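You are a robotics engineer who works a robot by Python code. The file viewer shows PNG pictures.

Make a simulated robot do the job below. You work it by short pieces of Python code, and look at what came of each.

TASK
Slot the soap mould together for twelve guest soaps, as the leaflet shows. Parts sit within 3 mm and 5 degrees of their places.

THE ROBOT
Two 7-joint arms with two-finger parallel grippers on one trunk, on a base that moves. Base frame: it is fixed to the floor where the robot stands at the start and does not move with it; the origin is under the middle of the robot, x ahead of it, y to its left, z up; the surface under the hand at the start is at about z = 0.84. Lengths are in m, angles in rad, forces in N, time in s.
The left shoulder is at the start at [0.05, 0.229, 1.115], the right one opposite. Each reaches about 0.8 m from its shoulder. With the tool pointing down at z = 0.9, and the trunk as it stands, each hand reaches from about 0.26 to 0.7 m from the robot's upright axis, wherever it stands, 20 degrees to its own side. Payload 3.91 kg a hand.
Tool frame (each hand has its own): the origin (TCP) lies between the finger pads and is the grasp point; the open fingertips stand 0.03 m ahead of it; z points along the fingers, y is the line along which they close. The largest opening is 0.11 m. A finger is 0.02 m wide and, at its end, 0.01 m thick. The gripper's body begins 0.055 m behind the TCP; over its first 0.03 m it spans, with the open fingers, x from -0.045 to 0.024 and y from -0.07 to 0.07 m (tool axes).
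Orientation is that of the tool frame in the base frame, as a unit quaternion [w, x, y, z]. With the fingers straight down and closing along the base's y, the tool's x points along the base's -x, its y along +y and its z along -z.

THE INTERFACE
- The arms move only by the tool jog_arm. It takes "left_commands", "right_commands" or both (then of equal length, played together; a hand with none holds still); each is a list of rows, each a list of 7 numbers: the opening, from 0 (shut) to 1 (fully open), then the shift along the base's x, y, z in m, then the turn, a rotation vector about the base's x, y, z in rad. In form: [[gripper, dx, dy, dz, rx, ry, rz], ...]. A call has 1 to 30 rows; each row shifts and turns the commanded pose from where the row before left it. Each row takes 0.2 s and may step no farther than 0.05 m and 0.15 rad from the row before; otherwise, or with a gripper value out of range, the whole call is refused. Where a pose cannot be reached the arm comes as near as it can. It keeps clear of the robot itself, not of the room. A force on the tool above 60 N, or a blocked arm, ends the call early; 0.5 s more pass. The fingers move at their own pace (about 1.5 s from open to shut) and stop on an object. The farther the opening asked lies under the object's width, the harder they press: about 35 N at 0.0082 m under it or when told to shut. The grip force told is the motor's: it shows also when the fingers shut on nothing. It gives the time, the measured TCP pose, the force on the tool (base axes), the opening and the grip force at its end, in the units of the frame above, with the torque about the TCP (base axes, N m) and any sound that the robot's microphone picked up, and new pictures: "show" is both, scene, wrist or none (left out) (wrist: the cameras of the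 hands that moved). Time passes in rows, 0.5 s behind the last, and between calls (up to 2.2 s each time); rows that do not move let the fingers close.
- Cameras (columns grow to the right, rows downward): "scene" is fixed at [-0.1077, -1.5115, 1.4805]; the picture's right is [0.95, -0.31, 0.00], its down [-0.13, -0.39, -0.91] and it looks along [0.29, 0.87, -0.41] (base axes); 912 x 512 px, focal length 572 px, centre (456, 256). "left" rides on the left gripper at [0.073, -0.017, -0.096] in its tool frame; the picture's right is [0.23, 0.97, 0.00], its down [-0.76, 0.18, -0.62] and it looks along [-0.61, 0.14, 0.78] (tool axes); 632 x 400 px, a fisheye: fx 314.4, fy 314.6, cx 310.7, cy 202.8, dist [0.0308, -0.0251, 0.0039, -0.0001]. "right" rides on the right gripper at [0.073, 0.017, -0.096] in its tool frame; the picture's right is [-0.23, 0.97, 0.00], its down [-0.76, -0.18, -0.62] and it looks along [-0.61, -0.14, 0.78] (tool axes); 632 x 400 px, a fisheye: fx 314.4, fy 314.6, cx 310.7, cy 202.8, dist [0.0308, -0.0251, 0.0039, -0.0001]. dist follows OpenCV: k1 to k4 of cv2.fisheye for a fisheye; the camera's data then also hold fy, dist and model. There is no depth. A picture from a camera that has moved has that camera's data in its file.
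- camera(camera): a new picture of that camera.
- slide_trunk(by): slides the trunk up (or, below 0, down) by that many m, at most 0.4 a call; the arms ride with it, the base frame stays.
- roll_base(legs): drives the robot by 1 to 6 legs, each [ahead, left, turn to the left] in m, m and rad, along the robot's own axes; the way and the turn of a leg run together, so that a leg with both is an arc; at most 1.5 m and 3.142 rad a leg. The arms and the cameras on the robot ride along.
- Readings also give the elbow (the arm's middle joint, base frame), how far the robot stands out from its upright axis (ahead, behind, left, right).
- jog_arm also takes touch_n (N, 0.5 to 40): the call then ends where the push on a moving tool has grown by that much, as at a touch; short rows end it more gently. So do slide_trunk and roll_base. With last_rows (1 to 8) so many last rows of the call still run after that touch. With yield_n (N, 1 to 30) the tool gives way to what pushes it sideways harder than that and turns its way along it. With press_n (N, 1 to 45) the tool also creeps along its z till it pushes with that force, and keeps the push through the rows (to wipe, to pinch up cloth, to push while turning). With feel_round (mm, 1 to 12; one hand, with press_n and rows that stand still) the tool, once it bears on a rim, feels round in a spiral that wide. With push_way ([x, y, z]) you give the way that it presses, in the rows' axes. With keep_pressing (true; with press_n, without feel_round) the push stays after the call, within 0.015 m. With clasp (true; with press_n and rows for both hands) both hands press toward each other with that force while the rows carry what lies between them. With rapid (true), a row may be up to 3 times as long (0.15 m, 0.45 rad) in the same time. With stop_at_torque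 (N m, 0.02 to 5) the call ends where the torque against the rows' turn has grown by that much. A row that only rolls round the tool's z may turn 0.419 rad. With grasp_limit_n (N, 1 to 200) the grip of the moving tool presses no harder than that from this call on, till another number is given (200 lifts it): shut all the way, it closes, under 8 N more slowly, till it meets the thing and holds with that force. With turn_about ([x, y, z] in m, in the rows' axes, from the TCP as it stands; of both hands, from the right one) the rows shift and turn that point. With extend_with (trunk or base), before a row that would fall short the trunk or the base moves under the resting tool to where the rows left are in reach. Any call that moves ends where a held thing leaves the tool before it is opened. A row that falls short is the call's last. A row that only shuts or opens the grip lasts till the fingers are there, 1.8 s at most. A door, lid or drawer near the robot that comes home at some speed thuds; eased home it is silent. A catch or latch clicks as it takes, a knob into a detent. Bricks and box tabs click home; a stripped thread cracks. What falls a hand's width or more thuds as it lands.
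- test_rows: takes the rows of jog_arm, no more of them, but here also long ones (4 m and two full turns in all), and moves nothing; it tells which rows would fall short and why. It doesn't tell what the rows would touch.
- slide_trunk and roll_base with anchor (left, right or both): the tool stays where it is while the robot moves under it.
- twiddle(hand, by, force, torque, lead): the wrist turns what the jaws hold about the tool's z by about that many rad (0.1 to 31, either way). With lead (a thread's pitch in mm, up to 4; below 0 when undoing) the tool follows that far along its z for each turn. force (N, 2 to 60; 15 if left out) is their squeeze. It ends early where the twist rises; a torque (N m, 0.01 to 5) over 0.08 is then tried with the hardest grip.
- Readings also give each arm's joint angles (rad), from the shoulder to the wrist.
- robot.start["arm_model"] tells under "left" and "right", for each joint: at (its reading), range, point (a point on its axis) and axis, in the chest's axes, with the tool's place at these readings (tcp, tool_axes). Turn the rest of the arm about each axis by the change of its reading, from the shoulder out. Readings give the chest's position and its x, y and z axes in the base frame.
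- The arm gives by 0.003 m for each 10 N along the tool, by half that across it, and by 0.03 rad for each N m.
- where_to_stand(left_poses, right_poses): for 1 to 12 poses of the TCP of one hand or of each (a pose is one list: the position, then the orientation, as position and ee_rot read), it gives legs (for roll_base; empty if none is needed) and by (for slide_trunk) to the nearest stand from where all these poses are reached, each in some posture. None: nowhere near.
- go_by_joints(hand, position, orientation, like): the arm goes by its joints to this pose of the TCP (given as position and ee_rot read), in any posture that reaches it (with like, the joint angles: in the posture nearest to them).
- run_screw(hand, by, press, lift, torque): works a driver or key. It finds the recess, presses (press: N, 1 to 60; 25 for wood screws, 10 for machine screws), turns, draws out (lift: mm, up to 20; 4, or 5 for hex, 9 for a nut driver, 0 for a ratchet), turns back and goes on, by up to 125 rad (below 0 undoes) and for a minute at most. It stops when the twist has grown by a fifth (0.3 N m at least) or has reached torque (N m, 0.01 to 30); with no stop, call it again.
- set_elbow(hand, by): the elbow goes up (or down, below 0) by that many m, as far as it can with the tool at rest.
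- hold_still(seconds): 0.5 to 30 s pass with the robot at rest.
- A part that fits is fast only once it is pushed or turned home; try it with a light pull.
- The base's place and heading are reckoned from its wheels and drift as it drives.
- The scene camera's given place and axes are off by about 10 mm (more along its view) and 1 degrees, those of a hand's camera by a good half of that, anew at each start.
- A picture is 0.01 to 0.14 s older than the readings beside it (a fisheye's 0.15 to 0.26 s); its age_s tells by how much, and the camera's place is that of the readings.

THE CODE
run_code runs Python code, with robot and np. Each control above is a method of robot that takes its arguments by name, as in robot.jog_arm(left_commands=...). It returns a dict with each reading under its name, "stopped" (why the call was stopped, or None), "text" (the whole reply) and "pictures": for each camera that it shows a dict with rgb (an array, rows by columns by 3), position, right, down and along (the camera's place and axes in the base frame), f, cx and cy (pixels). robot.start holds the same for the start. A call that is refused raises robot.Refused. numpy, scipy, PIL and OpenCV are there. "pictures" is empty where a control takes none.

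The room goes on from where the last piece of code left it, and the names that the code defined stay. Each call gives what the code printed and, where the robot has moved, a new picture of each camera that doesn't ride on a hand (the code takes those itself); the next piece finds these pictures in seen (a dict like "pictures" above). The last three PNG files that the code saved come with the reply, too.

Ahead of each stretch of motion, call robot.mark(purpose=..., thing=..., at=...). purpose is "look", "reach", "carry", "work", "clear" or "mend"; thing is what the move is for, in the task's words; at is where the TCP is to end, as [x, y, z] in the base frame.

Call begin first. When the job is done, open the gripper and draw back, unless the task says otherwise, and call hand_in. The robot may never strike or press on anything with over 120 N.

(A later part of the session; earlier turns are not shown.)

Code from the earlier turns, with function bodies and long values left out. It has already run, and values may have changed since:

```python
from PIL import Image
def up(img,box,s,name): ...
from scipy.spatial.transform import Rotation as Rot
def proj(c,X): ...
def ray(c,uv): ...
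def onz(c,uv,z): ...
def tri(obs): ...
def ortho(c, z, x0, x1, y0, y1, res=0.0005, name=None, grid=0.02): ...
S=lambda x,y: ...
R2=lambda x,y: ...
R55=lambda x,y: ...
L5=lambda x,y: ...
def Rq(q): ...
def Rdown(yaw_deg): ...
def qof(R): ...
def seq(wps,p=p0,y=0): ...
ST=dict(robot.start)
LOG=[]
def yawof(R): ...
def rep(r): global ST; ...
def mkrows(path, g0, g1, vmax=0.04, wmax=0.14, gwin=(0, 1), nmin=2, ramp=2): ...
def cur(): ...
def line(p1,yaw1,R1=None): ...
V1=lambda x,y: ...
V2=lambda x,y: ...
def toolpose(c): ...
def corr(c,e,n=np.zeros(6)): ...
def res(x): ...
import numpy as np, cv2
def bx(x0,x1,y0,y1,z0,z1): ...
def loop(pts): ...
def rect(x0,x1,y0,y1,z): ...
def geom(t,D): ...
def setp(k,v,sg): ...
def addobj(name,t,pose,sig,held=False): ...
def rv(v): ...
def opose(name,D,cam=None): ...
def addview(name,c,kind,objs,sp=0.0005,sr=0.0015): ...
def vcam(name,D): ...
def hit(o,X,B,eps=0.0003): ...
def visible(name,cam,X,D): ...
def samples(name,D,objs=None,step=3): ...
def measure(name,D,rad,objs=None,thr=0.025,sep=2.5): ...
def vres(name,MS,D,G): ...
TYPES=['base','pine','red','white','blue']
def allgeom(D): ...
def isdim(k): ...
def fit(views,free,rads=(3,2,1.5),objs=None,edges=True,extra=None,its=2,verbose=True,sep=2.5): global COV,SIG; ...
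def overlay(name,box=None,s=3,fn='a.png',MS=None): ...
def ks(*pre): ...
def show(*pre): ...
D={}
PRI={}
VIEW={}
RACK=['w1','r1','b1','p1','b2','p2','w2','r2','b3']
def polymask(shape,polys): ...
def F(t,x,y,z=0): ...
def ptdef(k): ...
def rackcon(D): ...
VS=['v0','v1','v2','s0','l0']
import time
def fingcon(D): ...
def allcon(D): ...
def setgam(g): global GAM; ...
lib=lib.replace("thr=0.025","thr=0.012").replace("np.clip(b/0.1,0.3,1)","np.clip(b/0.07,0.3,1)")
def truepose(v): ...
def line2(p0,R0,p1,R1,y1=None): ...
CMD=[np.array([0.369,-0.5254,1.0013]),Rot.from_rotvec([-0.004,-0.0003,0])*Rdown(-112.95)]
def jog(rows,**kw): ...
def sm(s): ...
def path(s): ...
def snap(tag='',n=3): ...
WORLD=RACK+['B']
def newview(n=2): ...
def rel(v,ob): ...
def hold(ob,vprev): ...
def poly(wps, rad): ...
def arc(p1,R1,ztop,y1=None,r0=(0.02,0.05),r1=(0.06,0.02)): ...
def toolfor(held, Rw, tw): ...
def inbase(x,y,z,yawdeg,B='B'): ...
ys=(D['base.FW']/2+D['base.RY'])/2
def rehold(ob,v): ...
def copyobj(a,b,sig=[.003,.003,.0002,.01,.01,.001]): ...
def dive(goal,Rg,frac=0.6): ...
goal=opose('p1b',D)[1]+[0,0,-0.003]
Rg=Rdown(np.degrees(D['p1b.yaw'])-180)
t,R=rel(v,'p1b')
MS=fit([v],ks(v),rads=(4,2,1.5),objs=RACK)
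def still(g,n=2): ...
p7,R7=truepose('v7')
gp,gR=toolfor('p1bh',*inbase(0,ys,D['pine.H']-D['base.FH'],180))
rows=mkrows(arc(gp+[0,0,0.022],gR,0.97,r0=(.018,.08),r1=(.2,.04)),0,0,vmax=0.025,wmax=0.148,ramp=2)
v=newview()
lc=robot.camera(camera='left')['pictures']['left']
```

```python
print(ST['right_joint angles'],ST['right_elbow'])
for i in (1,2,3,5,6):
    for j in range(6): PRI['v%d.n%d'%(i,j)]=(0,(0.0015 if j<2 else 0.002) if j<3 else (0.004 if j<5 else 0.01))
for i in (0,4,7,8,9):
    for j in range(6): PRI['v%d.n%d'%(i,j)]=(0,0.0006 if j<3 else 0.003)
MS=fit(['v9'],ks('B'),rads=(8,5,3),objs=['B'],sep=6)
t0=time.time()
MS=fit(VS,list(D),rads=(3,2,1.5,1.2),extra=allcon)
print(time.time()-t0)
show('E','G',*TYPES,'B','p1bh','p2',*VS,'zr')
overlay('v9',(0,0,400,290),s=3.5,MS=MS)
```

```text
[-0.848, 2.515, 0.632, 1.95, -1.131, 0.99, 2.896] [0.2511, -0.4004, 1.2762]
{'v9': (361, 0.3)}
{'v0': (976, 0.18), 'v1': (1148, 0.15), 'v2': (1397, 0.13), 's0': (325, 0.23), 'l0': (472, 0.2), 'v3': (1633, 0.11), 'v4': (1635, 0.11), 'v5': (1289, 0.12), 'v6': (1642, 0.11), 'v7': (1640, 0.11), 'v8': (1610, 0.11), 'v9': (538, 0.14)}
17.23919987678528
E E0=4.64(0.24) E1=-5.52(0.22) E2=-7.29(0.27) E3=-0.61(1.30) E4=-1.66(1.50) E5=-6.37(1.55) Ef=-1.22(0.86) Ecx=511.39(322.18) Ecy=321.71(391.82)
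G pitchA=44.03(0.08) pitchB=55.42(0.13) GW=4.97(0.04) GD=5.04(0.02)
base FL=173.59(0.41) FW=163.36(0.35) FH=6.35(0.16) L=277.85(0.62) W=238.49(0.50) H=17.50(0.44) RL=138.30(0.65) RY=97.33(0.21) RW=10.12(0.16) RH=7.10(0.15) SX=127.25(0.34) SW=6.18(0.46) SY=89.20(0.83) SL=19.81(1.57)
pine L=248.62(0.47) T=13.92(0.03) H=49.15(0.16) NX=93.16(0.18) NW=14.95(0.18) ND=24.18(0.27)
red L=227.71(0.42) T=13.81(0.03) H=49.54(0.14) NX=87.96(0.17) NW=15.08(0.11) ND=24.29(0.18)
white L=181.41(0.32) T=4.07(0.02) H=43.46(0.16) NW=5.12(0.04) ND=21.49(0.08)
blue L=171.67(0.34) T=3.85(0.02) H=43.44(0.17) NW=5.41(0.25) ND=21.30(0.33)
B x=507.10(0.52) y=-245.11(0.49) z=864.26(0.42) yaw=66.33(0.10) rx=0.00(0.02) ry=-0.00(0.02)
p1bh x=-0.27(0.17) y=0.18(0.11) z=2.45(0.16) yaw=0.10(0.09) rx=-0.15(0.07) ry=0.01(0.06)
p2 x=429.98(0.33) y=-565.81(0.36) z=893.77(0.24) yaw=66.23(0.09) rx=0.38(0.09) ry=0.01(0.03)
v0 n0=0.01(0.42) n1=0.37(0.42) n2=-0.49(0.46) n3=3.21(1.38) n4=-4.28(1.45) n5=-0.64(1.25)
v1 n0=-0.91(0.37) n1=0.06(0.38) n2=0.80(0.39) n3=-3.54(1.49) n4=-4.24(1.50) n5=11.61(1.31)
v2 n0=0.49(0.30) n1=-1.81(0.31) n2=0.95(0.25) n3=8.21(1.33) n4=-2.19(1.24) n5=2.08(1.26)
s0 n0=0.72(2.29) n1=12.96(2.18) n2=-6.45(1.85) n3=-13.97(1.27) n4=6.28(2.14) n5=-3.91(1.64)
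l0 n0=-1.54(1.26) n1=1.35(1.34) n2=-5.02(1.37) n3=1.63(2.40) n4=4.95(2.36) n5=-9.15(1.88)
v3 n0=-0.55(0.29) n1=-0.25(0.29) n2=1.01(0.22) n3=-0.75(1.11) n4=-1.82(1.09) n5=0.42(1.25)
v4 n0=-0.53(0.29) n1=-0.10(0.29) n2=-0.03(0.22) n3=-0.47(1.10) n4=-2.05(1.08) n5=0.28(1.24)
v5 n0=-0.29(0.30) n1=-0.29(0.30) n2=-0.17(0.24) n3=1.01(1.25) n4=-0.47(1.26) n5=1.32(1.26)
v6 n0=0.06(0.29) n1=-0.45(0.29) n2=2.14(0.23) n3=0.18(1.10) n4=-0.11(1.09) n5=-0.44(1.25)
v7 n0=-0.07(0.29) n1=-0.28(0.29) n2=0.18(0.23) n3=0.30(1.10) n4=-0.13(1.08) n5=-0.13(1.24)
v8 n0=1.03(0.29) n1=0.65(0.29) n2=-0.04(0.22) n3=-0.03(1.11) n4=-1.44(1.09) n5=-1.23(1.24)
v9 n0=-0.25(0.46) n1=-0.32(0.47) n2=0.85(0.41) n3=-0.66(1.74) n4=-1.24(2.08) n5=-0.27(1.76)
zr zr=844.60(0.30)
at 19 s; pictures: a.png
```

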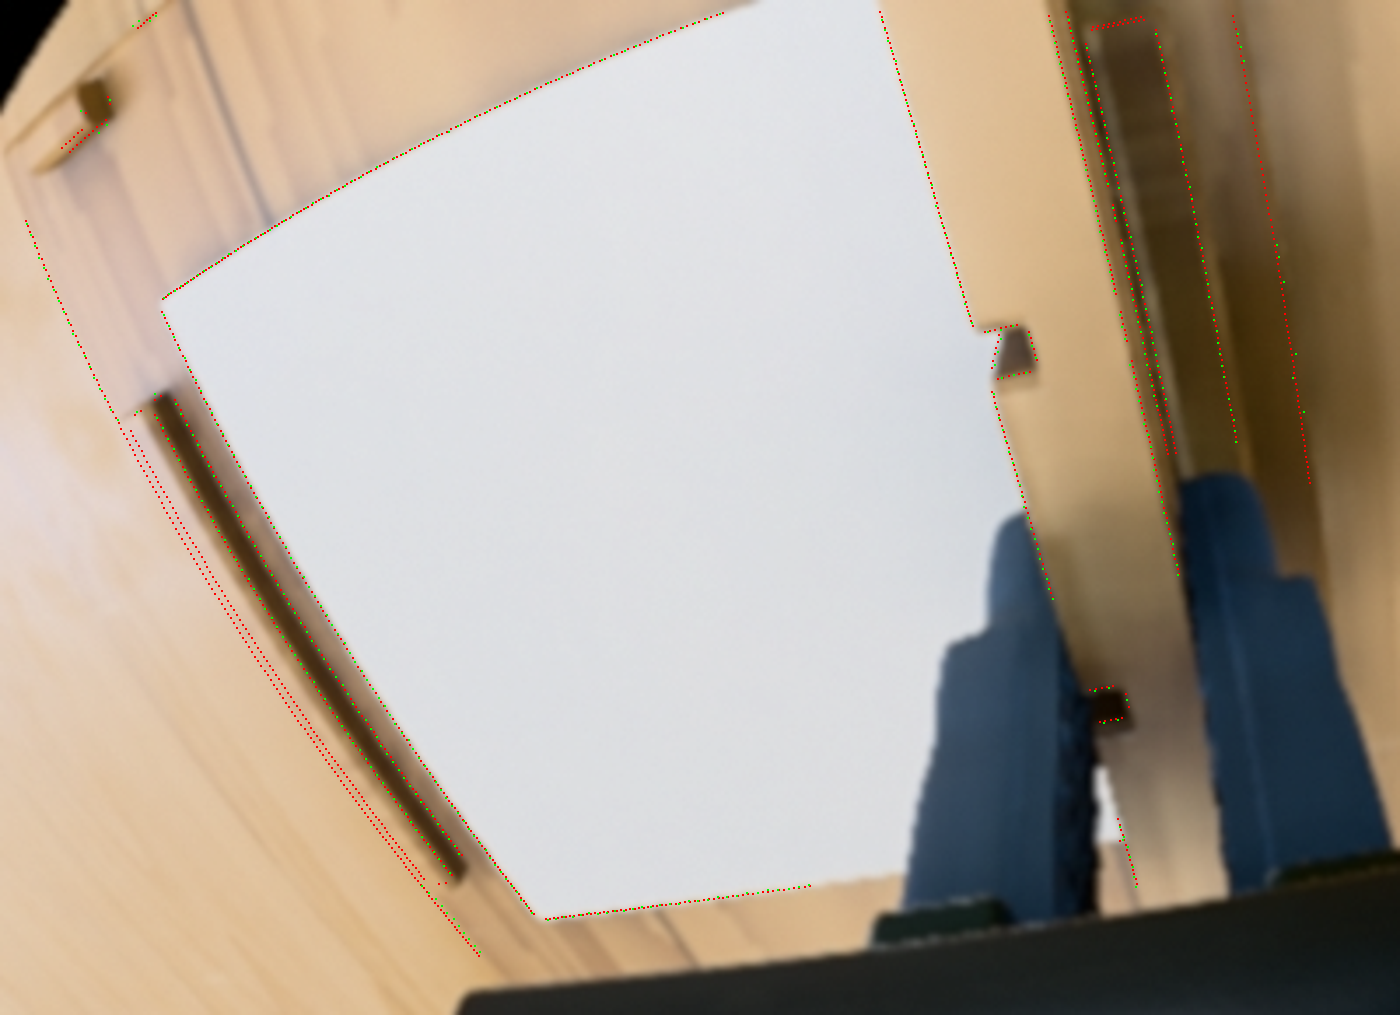

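```python
def avgcam(n,k=6):
    ps=[robot.camera(camera=n)['pictures'][n] for i in range(k)]
    c=dict(ps[-1]); c['avg']=np.mean([p['rgb'] for p in ps],0); c['rgb']=c['avg'].round().astype(np.uint8); return c
def zoom(c,box,s,fn,stretch=True):
    a=(c['avg'] if 'avg' in c else c['rgb']).astype(np.float32)[box[1]:box[3],box[0]:box[2]]
    a=cv2.resize(a,None,fx=s,fy=s,interpolation=cv2.INTER_CUBIC)
    if stretch: lo,hi=np.percentile(a,[0.5,99.5]); a=(a-lo)/(hi-lo)*255
    im=Image.fromarray(np.clip(a,0,255).astype(np.uint8))
    if fn: im.save(fn)
    return im
rc=avgcam('right',10); lc=avgcam('left'); sc=avgcam('scene')
print(np.std(rc['avg']-LOG[9]['avg']))
zoom(rc,(285,0,385,80),12,'a.png'); zoom(lc,(170,20,280,110),11,'b.png'); zoom(sc,(470,190,580,280),11,'c.png')
```

```text
2.9001328639840382
at 19 s; pictures: a.png, b.png, c.png
```

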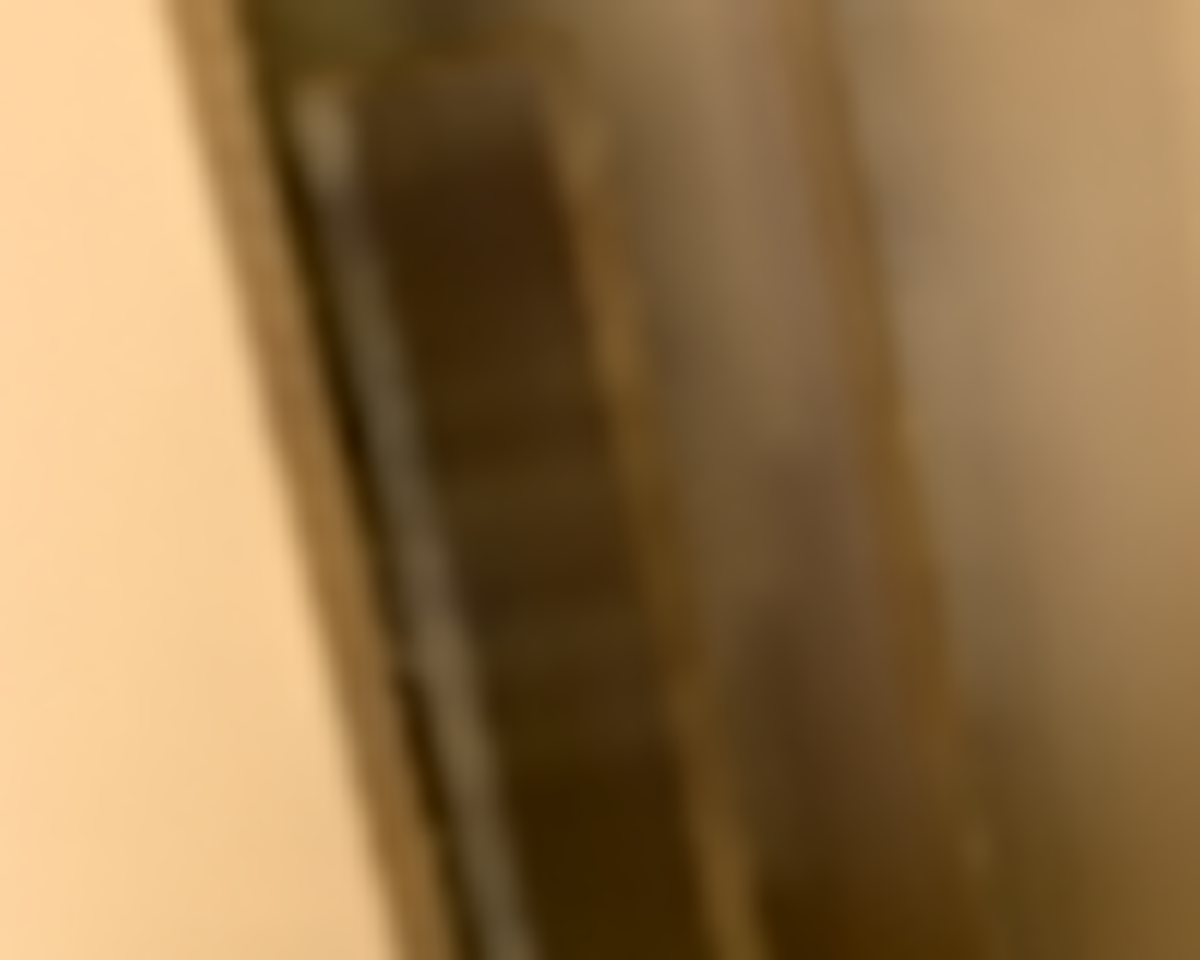

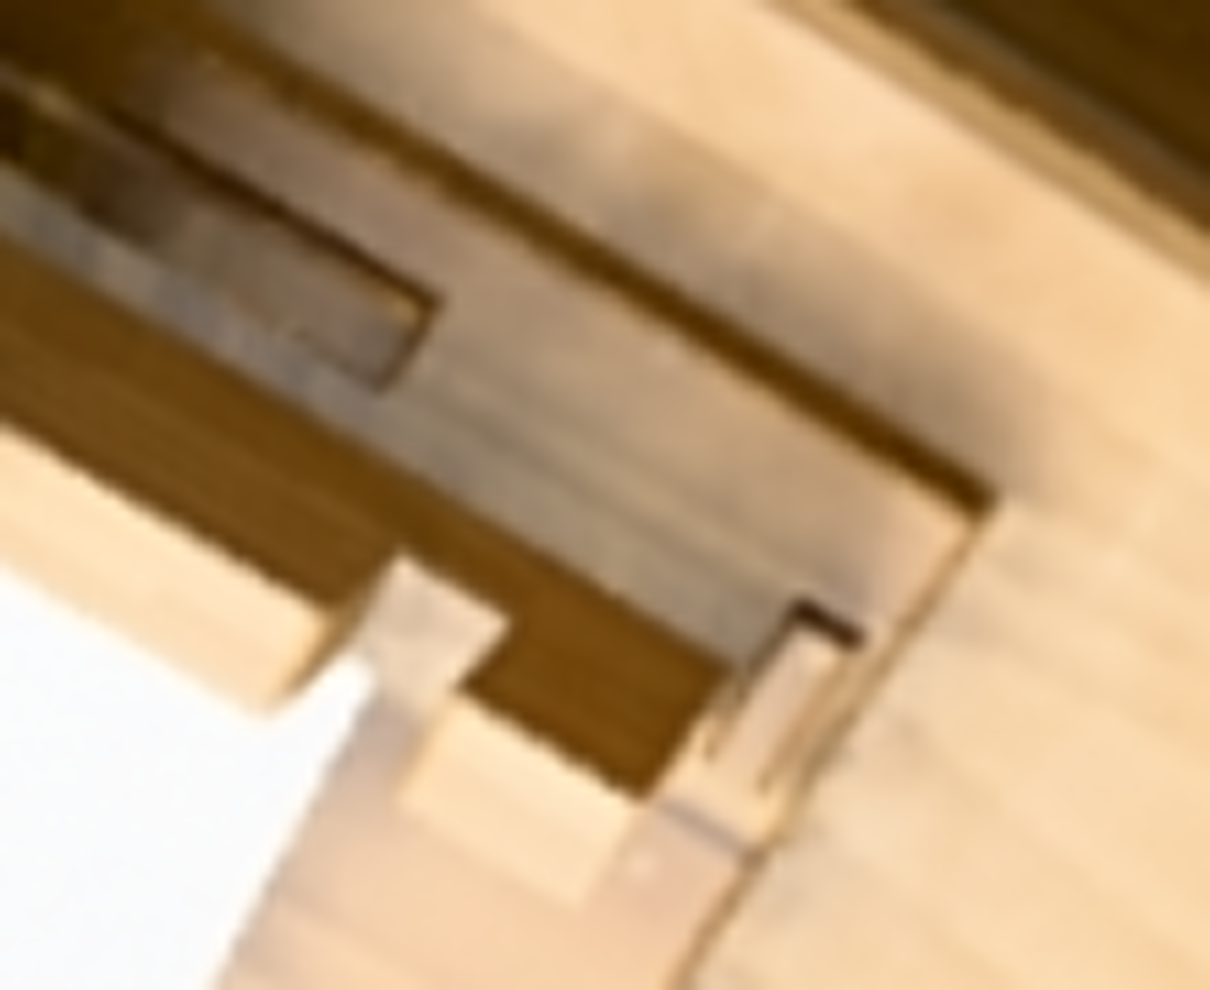

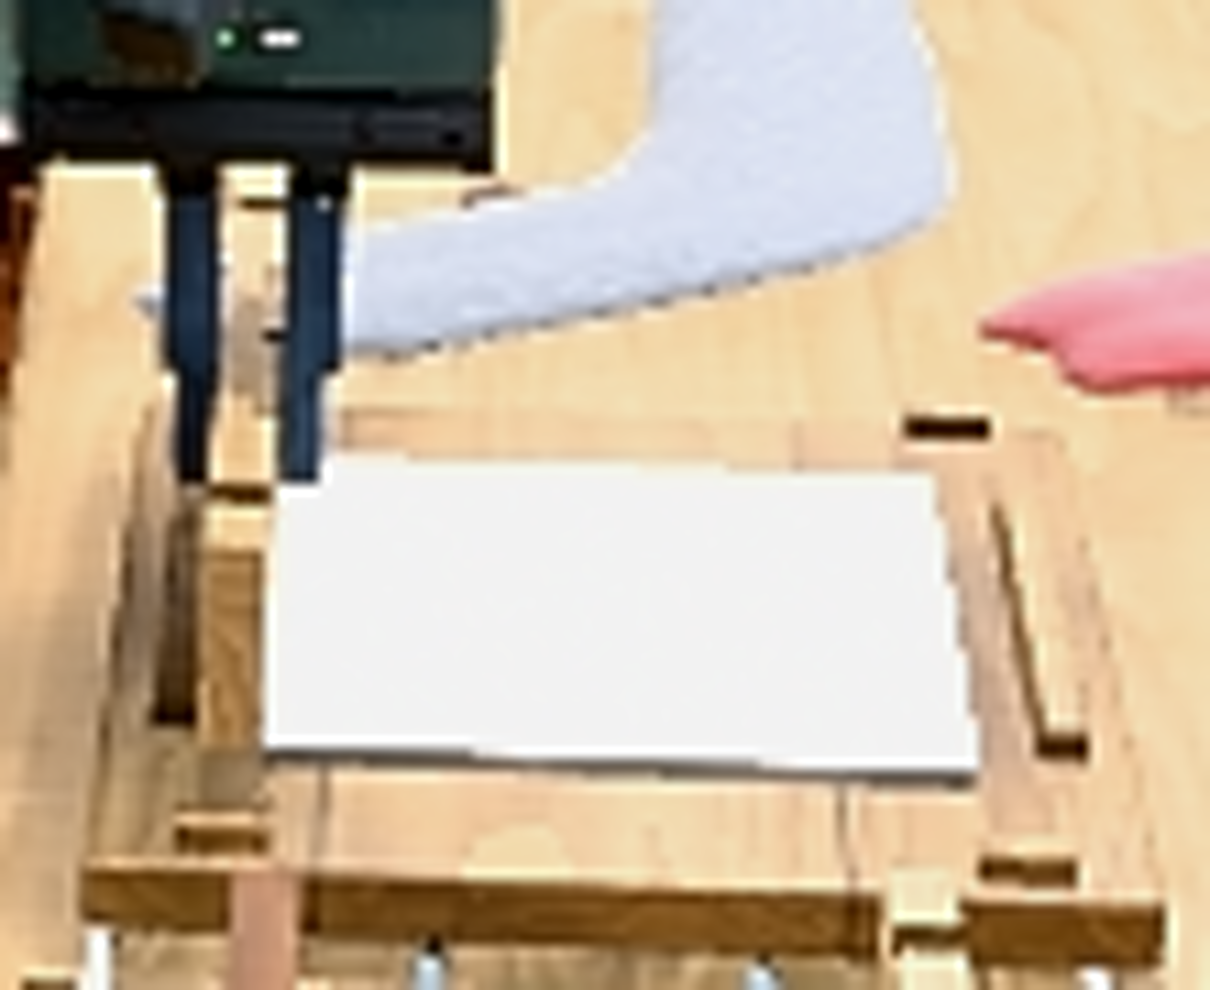

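```python
lib=lib.replace("v=VIEW[name]; c=v['c']; n=np.array([D['%s.n%d'%(name,i)] for i in range(6)])",
"v=VIEW[name]; c=v['c']; n=np.array([D['%s.n%d'%(name,i)] for i in range(6)])\n    if 'share' in v: c=VIEW[v['share']]['c']; n=n+np.array([D['%s.n%d'%(v['share'],i)] for i in range(6)])")
lib=lib.replace("    d['right'],d['down'],d['along']=A\n    return d\ndef hit","    d['right'],d['down'],d['along']=A\n    if 'ref' in v:\n        q=vcam(v['ref'],D); d['tp']=q['tp']; d['tM']=q['tM']\n    return d\ndef hit")
lib=lib.replace("(pre in VIEW and pre!=v)","(pre in VIEW and pre not in(v,VIEW[v].get('ref'),VIEW[v].get('share')))")
lib=lib.replace("    if 'mask' in v:","""    if 'ref' in v:
        g=VIEW[v['ref']]['c']['gap']/2; B=[bx(-.05,.03,-.075,.075,-.13,-.052),bx(-.055,.055,-.055,.055,-.30,-.1),bx(0,.1,-.01,.04,-.15,-.07)]
        for s in(1,-1): B+=[bx(-.013,.013,s*(g-.002),s*(g+.018),-.06,.033)]
        ok&=~hit((o-cam['tp'])@cam['tM'],(X-cam['tp'])@cam['tM'],np.array(B))
    if 'mask' in v:""")
exec(lib)
def sideviews(v):
    a,b='l'+v[1:],'s'+v[1:]
    addview(a,avgcam('left',3),'left',WORLD,.0005,.001); VIEW[a].update(share='l0',ref=v,mask=VIEW['l0']['mask'].copy())
    addview(b,avgcam('scene',3),'scene',WORLD,1e-6,1e-6); VIEW[b].update(share='s0',ref=v,mask=VIEW['s0']['mask'].copy())
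    VS.extend([a,b]); return a,b
v=newview(6)
for j in range(6): PRI['%s.n%d'%(v,j)]=(0,0.0008 if j<3 else 0.004); D['%s.n%d'%(v,j)]=D['v9.n%d'%j]
a_,b_=sideviews(v)
VIEW[a_]['mask']|=polymask((400,632),[[(0,0),(70,0),(70,175),(0,175)]])
MS=fit(VS,list(D),rads=(2.5,1.5,1.2),extra=allcon)
show('E','G',*TYPES,'B','p1bh','v9',v,a_,'zr')
overlay(a_,(90,0,290,160),s=6,MS=MS,fn='a.png'); overlay(b_,(470,190,580,280),s=11,MS=MS,fn='b.png')
def relto(v,h,ob):
    cam=vcam(v,D); R,t=opose(h,D,cam); Rb,tb=opose(ob,D,cam)
    t=(t-tb)@Rb; R=Rot.from_matrix(Rb.T@R); print(h,'in',ob,(t*1000).round(2),R.as_euler('ZYX',degrees=True).round(2)); return t,R
relto('v9','p1bh','B');relto(v,'p1bh','B');
```

```text
{'v0': (978, 0.18), 'v1': (1146, 0.17), 'v2': (1397, 0.12), 's0': (323, 0.22), 'l0': (473, 0.18), 'v3': (1628, 0.12), 'v4': (1638, 0.11), 'v5': (1292, 0.12), 'v6': (1644, 0.11), 'v7': (1640, 0.12), 'v8': (1610, 0.11), 'v9': (549, 0.13), 'v10': (557, 0.15), 'l10': (216, 0.24), 's10': (259, 0.18)}
E E0=4.72(0.23) E1=-5.47(0.21) E2=-7.54(0.26) E3=-0.42(1.27) E4=-1.33(1.43) E5=-6.37(1.49) Ef=-1.17(0.82) Ecx=505.95(319.15) Ecy=327.72(379.12)
G pitchA=44.08(0.07) pitchB=55.48(0.13) GW=4.96(0.03) GD=5.04(0.02)
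base FL=173.20(0.32) FW=163.35(0.32) FH=6.37(0.13) L=276.27(0.49) W=238.81(0.43) H=17.54(0.32) RL=138.35(0.48) RY=97.28(0.18) RW=10.13(0.11) RH=7.06(0.11) SX=126.76(0.28) SW=6.48(0.29) SY=90.06(1.02) SL=21.89(1.99)
pine L=248.77(0.45) T=13.93(0.03) H=49.15(0.16) NX=93.36(0.18) NW=15.00(0.18) ND=24.20(0.26)
red L=227.93(0.40) T=13.82(0.03) H=49.57(0.14) NX=88.02(0.16) NW=15.09(0.11) ND=24.31(0.18)
white L=181.54(0.30) T=4.07(0.02) H=43.48(0.16) NW=5.13(0.04) ND=21.53(0.08)
blue L=171.84(0.33) T=3.85(0.02) H=43.46(0.16) NW=5.37(0.26) ND=21.31(0.32)
B x=506.78(0.44) y=-245.43(0.41) z=864.47(0.34) yaw=66.35(0.09) rx=0.00(0.02) ry=-0.01(0.02)
p1bh x=-0.34(0.17) y=0.21(0.11) z=2.41(0.16) yaw=0.09(0.08) rx=-0.18(0.07) ry=0.02(0.05)
v9 n0=-0.29(0.41) n1=-0.30(0.41) n2=0.62(0.38) n3=-1.45(1.55) n4=-1.02(1.98) n5=-0.95(1.62)
v10 n0=0.08(0.42) n1=-0.08(0.42) n2=1.07(0.38) n3=-1.81(1.51) n4=2.32(1.83) n5=-2.29(1.57)
l10 n0=-0.28(0.35) n1=-0.01(0.34) n2=-0.07(0.42) n3=0.22(0.77) n4=0.19(0.76) n5=0.32(0.88)
zr zr=844.66(0.29)
p1bh in B [-0.48 89.5  64.67] [-1.799e+02  6.000e-02  1.500e-01]
p1bh in B [-0.13 89.25 65.11] [-1.7998e+02 -3.0000e-02 -2.0000e-02]
at 19 s; pictures: a.png, b.png
```

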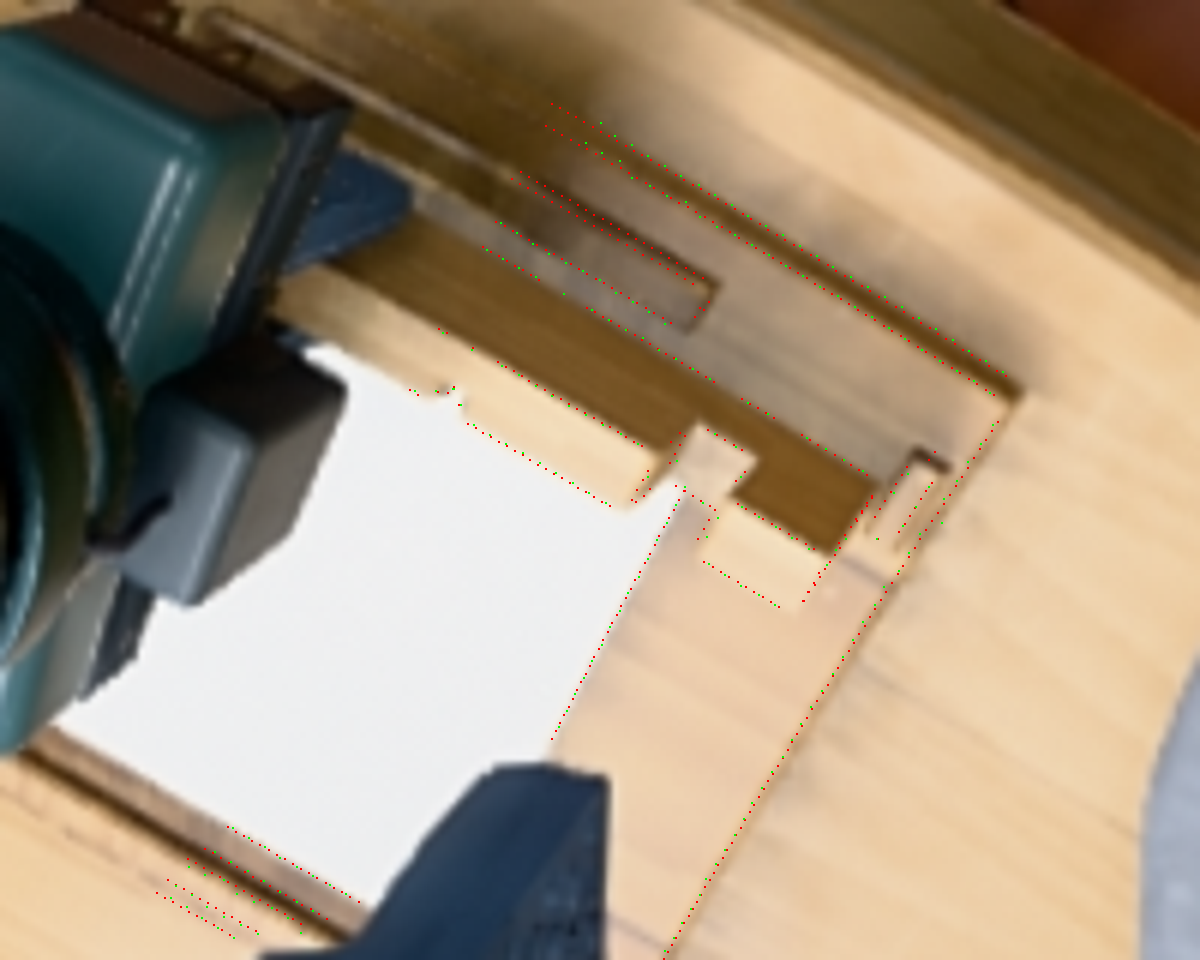

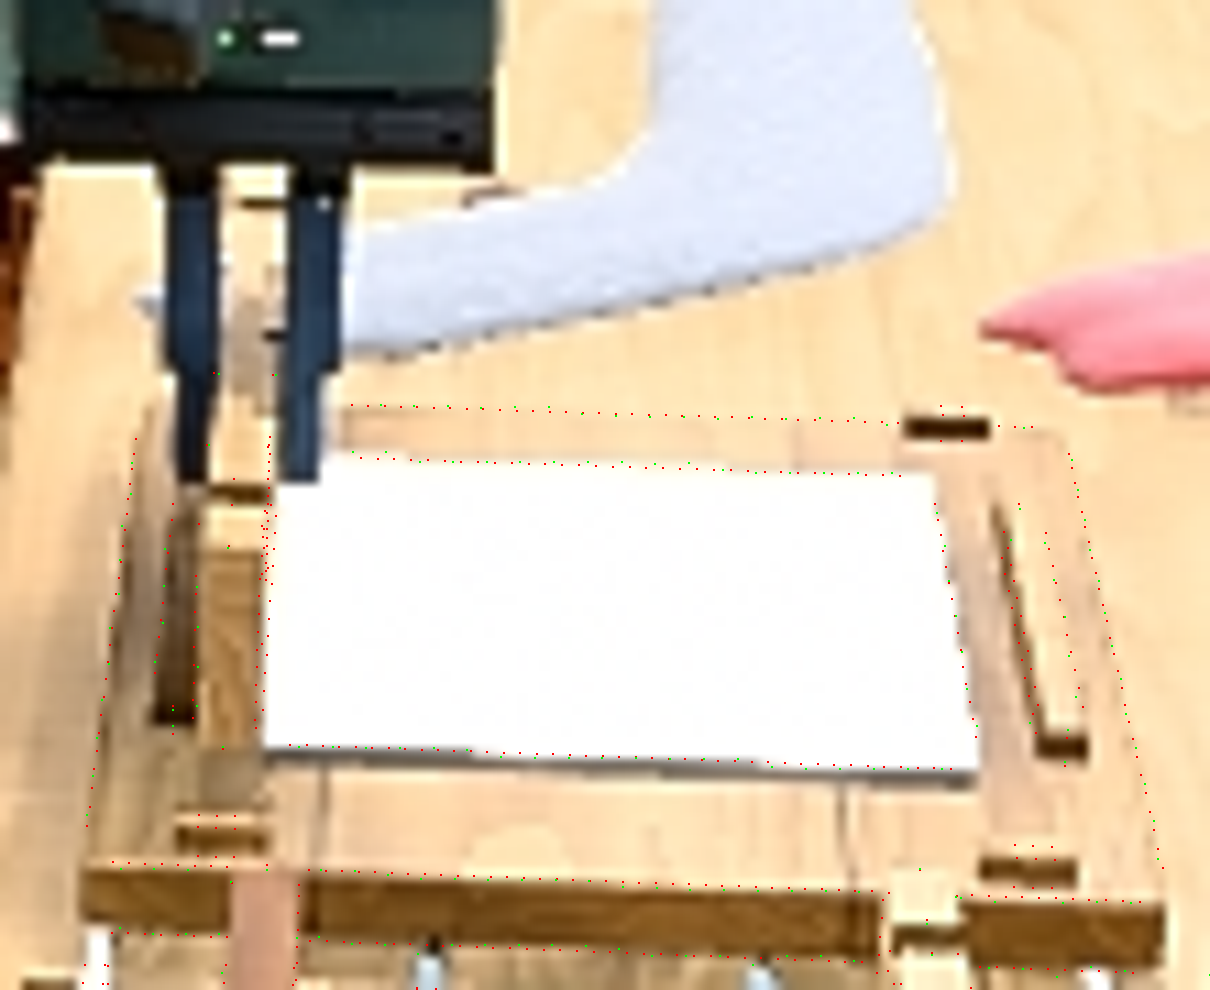

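```python
CMD[:]=truepose(v)
r=jog([[0,0,0,-.004,0,0,0]]*3+[[0,0,0,-.002,0,0,0]]*6+still(0),touch_n=4)
v=newview(); MS=fit([v],ks(v),rads=(4,2,1.5),objs=['B']); relto(v,'p1bh','B'); overlay(v,(0,0,400,290),s=3,MS=MS)
```

```text
t 20.7 p [0.4245, -0.2109, 0.9121] yaw -293.41 tilt [ 0.0011 -0.0017] F [0.6, -0.1, -1.3] T [-0.02, -0.01, 0.0] gap 0.0138 grip 34.7 stop stopped in row 7 (right hand): the force on the tool changed by as much as was asked; the commanded pose now lies on the row's line, as far along as the tool got
    right joints allow a turn about the tool's z of: [0.0, -5.934]
    stopped in row 7 (right hand): the force on the tool changed by as much as was asked; the commanded pose now lies on the row's line, as far along as the tool got
   read-cmd mm [-0.1 -0.9  8.9] mrad [0.3 1.2 5.2]
{'v11': (319, 0.12)}
p1bh in B [-1.09 89.45 49.43] [-1.7968e+02 -1.3000e-01  5.0000e-02]
at 21 s; pictures: scene, a.png
```

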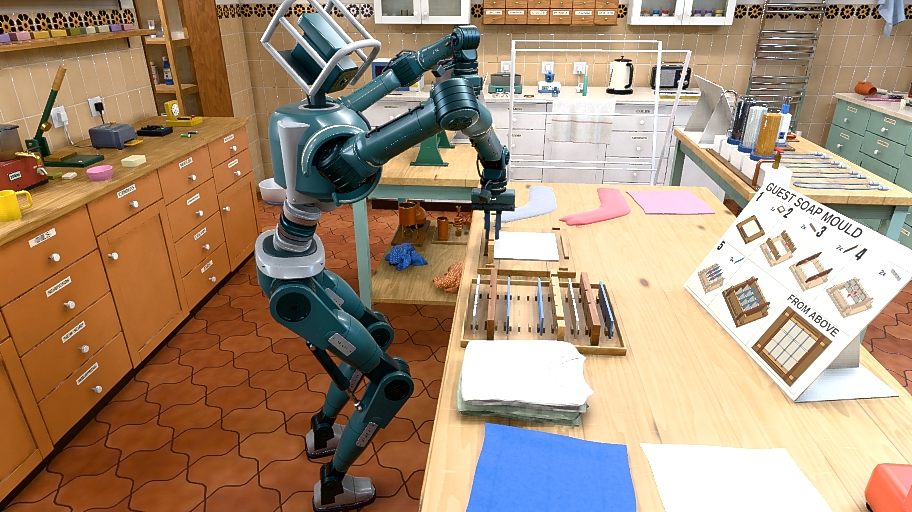

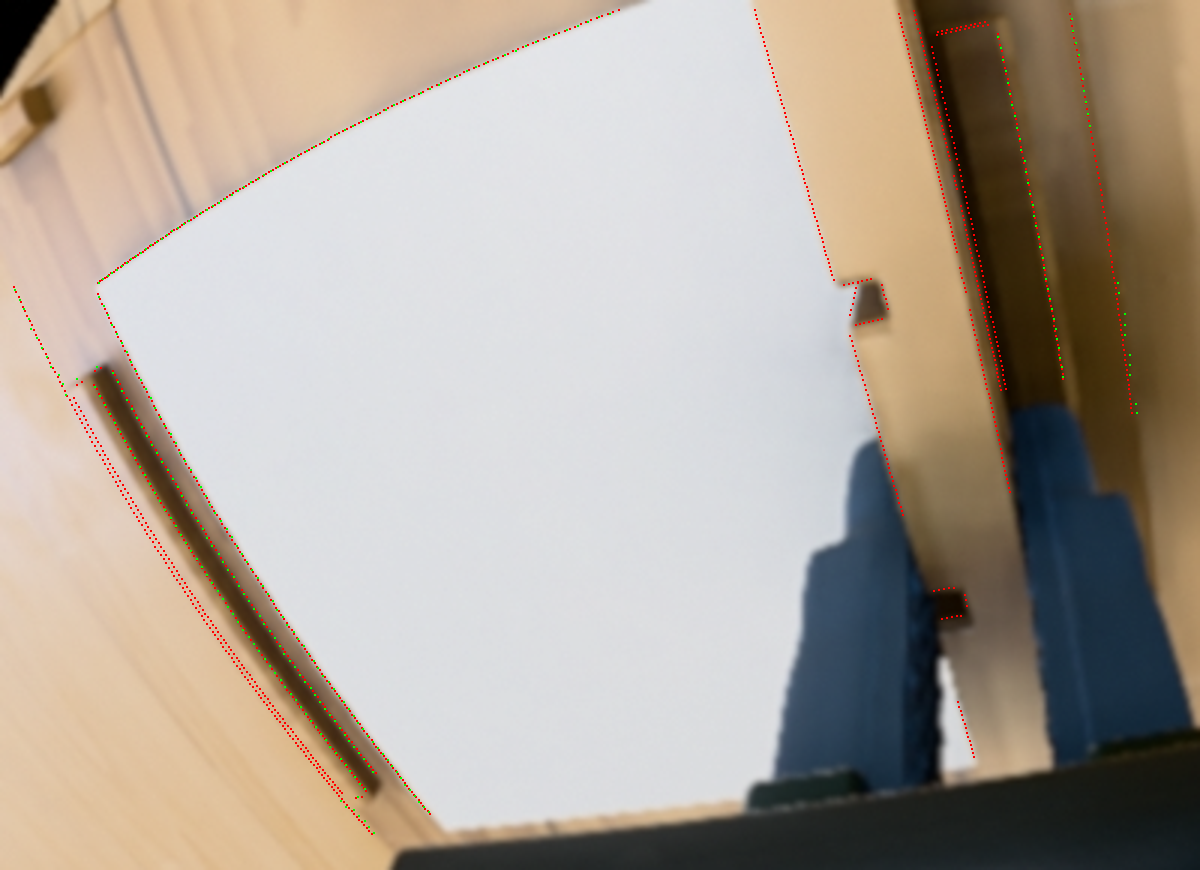

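```python
print(ST['right_joint angles'])
v=newview(5); MS=fit([v],ks(v),rads=(4,2,1.5),objs=['B']); relto(v,'p1bh','B')
a_,b_=sideviews(v); VIEW[a_]['mask']|=polymask((400,632),[[(0,0),(70,0),(70,175),(0,175)]])
MS=fit(VS,list(D),rads=(2,1.2),extra=allcon,verbose=False)
show('base','p1bh',v); relto(v,'p1bh','B')
zoom(VIEW[v]['c'],(285,0,385,140),7,'a.png'); overlay(a_,(170,10,280,100),s=11,MS=MS,fn='b.png'); zoom(VIEW[b_]['c'],(470,200,530,280),14,'c.png')
```

```text
[-0.878, 2.531, 0.613, 1.948, -1.152, 0.953, 2.906]
{'v12': (318, 0.12)}
p1bh in B [-1.09 89.44 49.43] [-1.7968e+02 -1.3000e-01  4.0000e-02]
base FL=173.17(0.29) FW=163.43(0.30) FH=6.34(0.11) L=276.11(0.45) W=239.09(0.40) H=17.51(0.27) RL=138.52(0.39) RY=97.37(0.17) RW=10.04(0.10) RH=6.95(0.08) SX=126.90(0.26) SW=6.35(0.31) SY=89.84(1.04) SL=21.40(2.03)
p1bh x=-0.38(0.16) y=0.22(0.11) z=2.40(0.16) yaw=0.13(0.08) rx=-0.19(0.06) ry=0.03(0.05)
v12 n0=0.31(0.35) n1=-0.49(0.35) n2=1.02(0.38) n3=0.90(1.71) n4=-0.19(1.88) n5=-0.74(1.51)
p1bh in B [-0.64 89.14 49.78] [-1.7976e+02 -2.4000e-01 -1.6000e-01]
at 21 s; pictures: a.png, b.png, c.png
```

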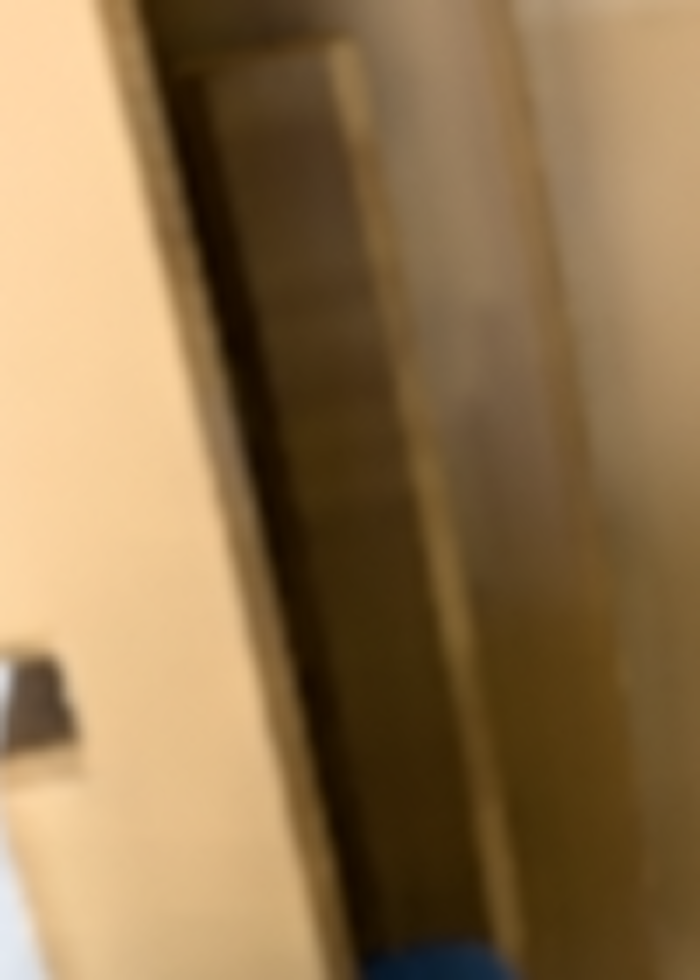

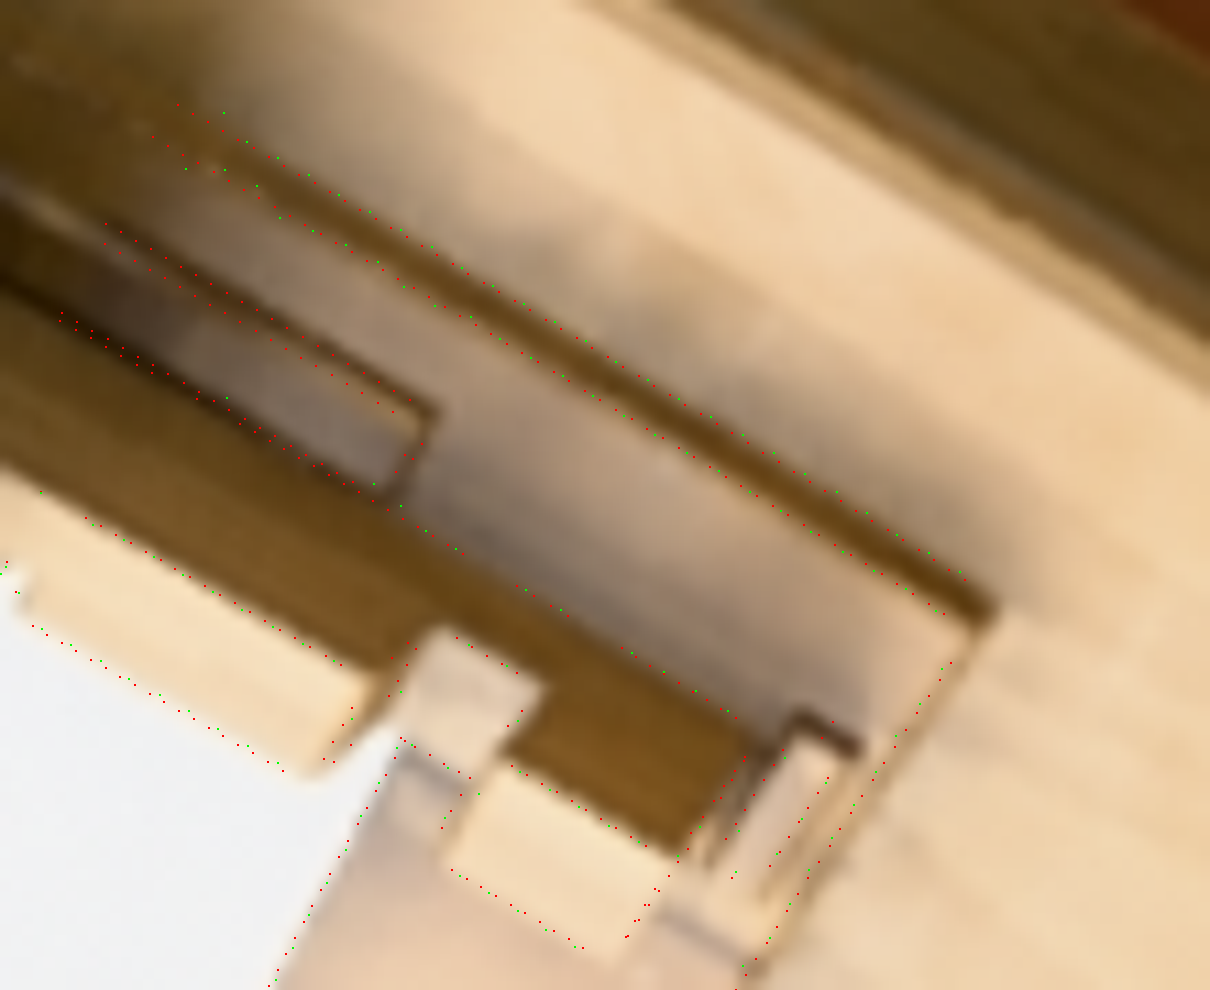

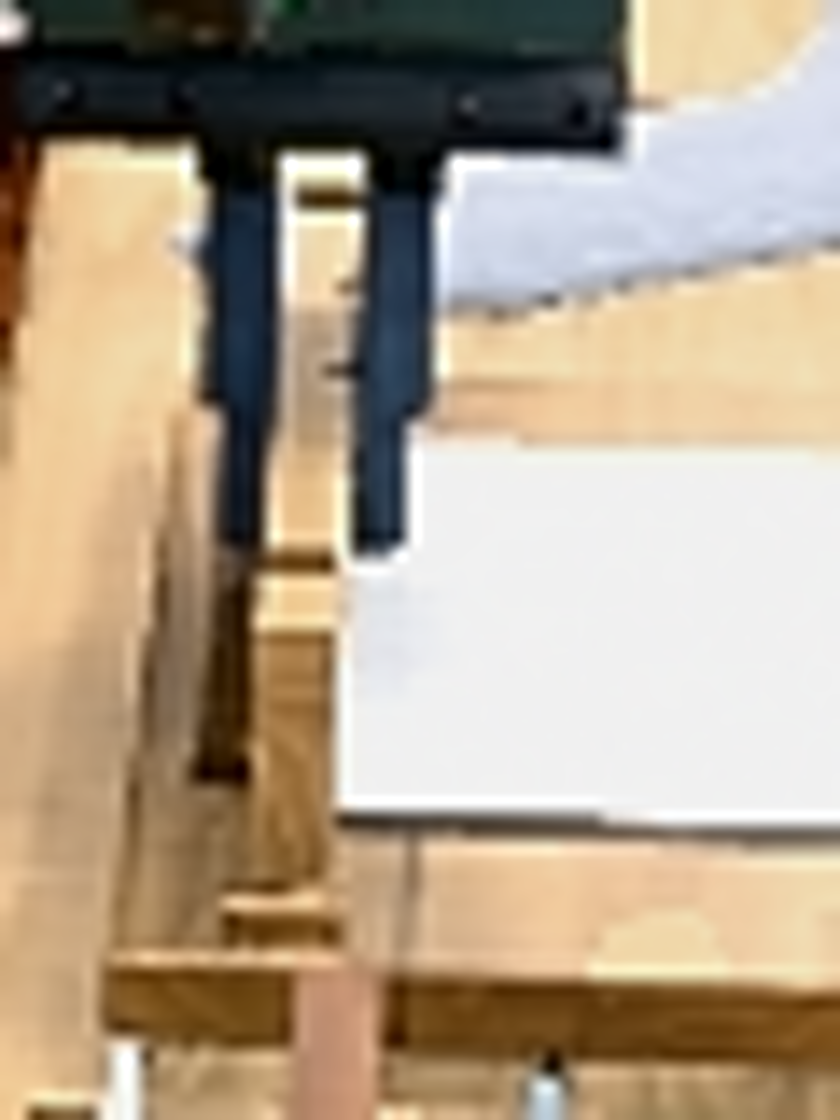

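```python
def corrrow(v,h,Rw,tw,dz=0,g=0,tilt=1.0):
    p,R=truepose(v); gp,gR=toolfor(h,Rw,tw); d=gp-p; w=(gR*R.inv()).as_rotvec(); w[:2]*=tilt
    print('corr mm',(d*1000).round(2),'mrad',(w*1000).round(1)); CMD[:]=p,R
    return [g,d[0],d[1],dz,*w],d[2]
row,dz=corrrow(v,'p1bh',*inbase(0.15,0.0885,D['pine.H']-D['base.FH'],180),dz=0.0003,tilt=0.6)
r=jog([row]+still(0,1)+[[0,0,0,-.0015,0,0,0]]*6+still(0),touch_n=4)
v=newview(); MS=fit([v],ks(v),rads=(4,2,1.5),objs=['B']); relto(v,'p1bh','B'); overlay(v,(0,0,400,290),s=3,MS=MS)
```

```text
corr mm [ 60.94 137.78  -6.92] mrad [ 1.6 -2.5 -4.2]
Traceback (most recent call last):
  File "code24", line 7, in <module>
    r=jog([row]+still(0,1)+[[0,0,0,-.0015,0,0,0]]*6+still(0),touch_n=4)
  File "code12", line 15, in jog
    r=robot.jog_arm(right_commands=[[float(a) for a in q] for q in rows],**kw); rep(r)
Refused: row 1 steps farther than a row can; nothing moved
at 21 s; pictures: scene
```

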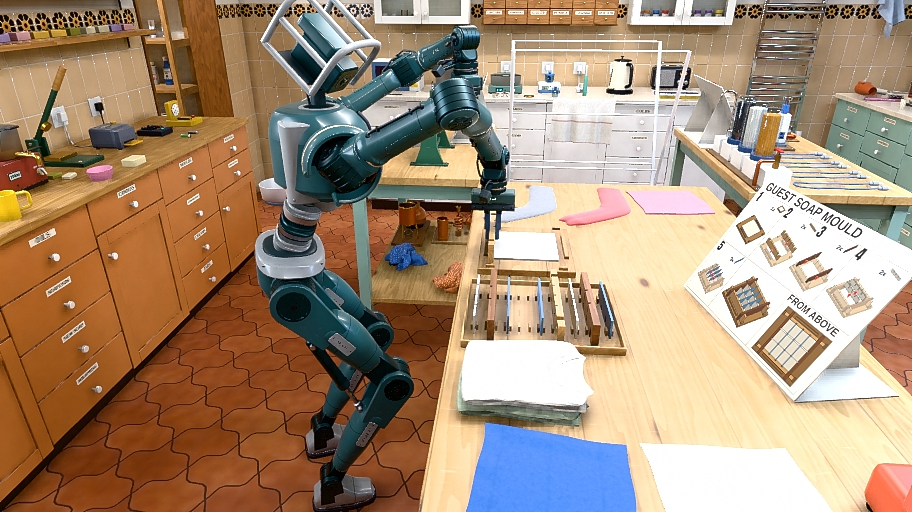

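```python
def corrrow(v,h,Rw,tw,dz=0,g=0,tilt=1.0):
    p,R=truepose(v); gp,gR=toolfor(h,Rw,tw); d=gp-p; w=(gR*R.inv()).as_rotvec(); w[:2]*=tilt
    print('corr mm',(d*1000).round(2),'mrad',(w*1000).round(1)); CMD[:]=p,R
    assert np.hypot(d[0],d[1])<0.005 and np.linalg.norm(w)<0.03
    return [g,d[0],d[1],dz,*w],d[2]
row,dz=corrrow(v,'p1bh',*inbase(0.00015,0.0885,D['pine.H']-D['base.FH'],180),dz=0.0003,tilt=0.6)
r=jog([row]+still(0,1)+[[0,0,0,-.0015,0,0,0]]*6+still(0),touch_n=4)
v=newview(); MS=fit([v],ks(v),rads=(4,2,1.5),objs=['B']); relto(v,'p1bh','B'); overlay(v,(0,0,400,290),s=3,MS=MS)
```

```text
corr mm [ 0.92  0.48 -6.94] mrad [ 1.6 -2.5 -4.2]
t 22.9 p [0.4255, -0.2102, 0.9062] yaw -293.92 tilt [0.0012 0.0055] F [-0.1, 0.4, 0.3] T [-0.17, 0.1, -0.05] gap 0.0138 grip 35.1 stop stopped in row 8 (right hand): the force on the tool changed by as much as was asked; the commanded pose now lies on the row's line, as far along as the tool got
    right joints allow a turn about the tool's z of: [0.0, -5.934]
    stopped in row 8 (right hand): the force on the tool changed by as much as was asked; the commanded pose now lies on the row's line, as far along as the tool got
   read-cmd mm [ 0.1 -0.3  3.4] mrad [ 8.2 -0.  -3.2]
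{'v13': (335, 0.22)}
p1bh in B [-0.76 89.87 43.13] [1.7999e+02 5.4000e-01 3.0000e-02]
at 23 s; pictures: scene, a.png
```

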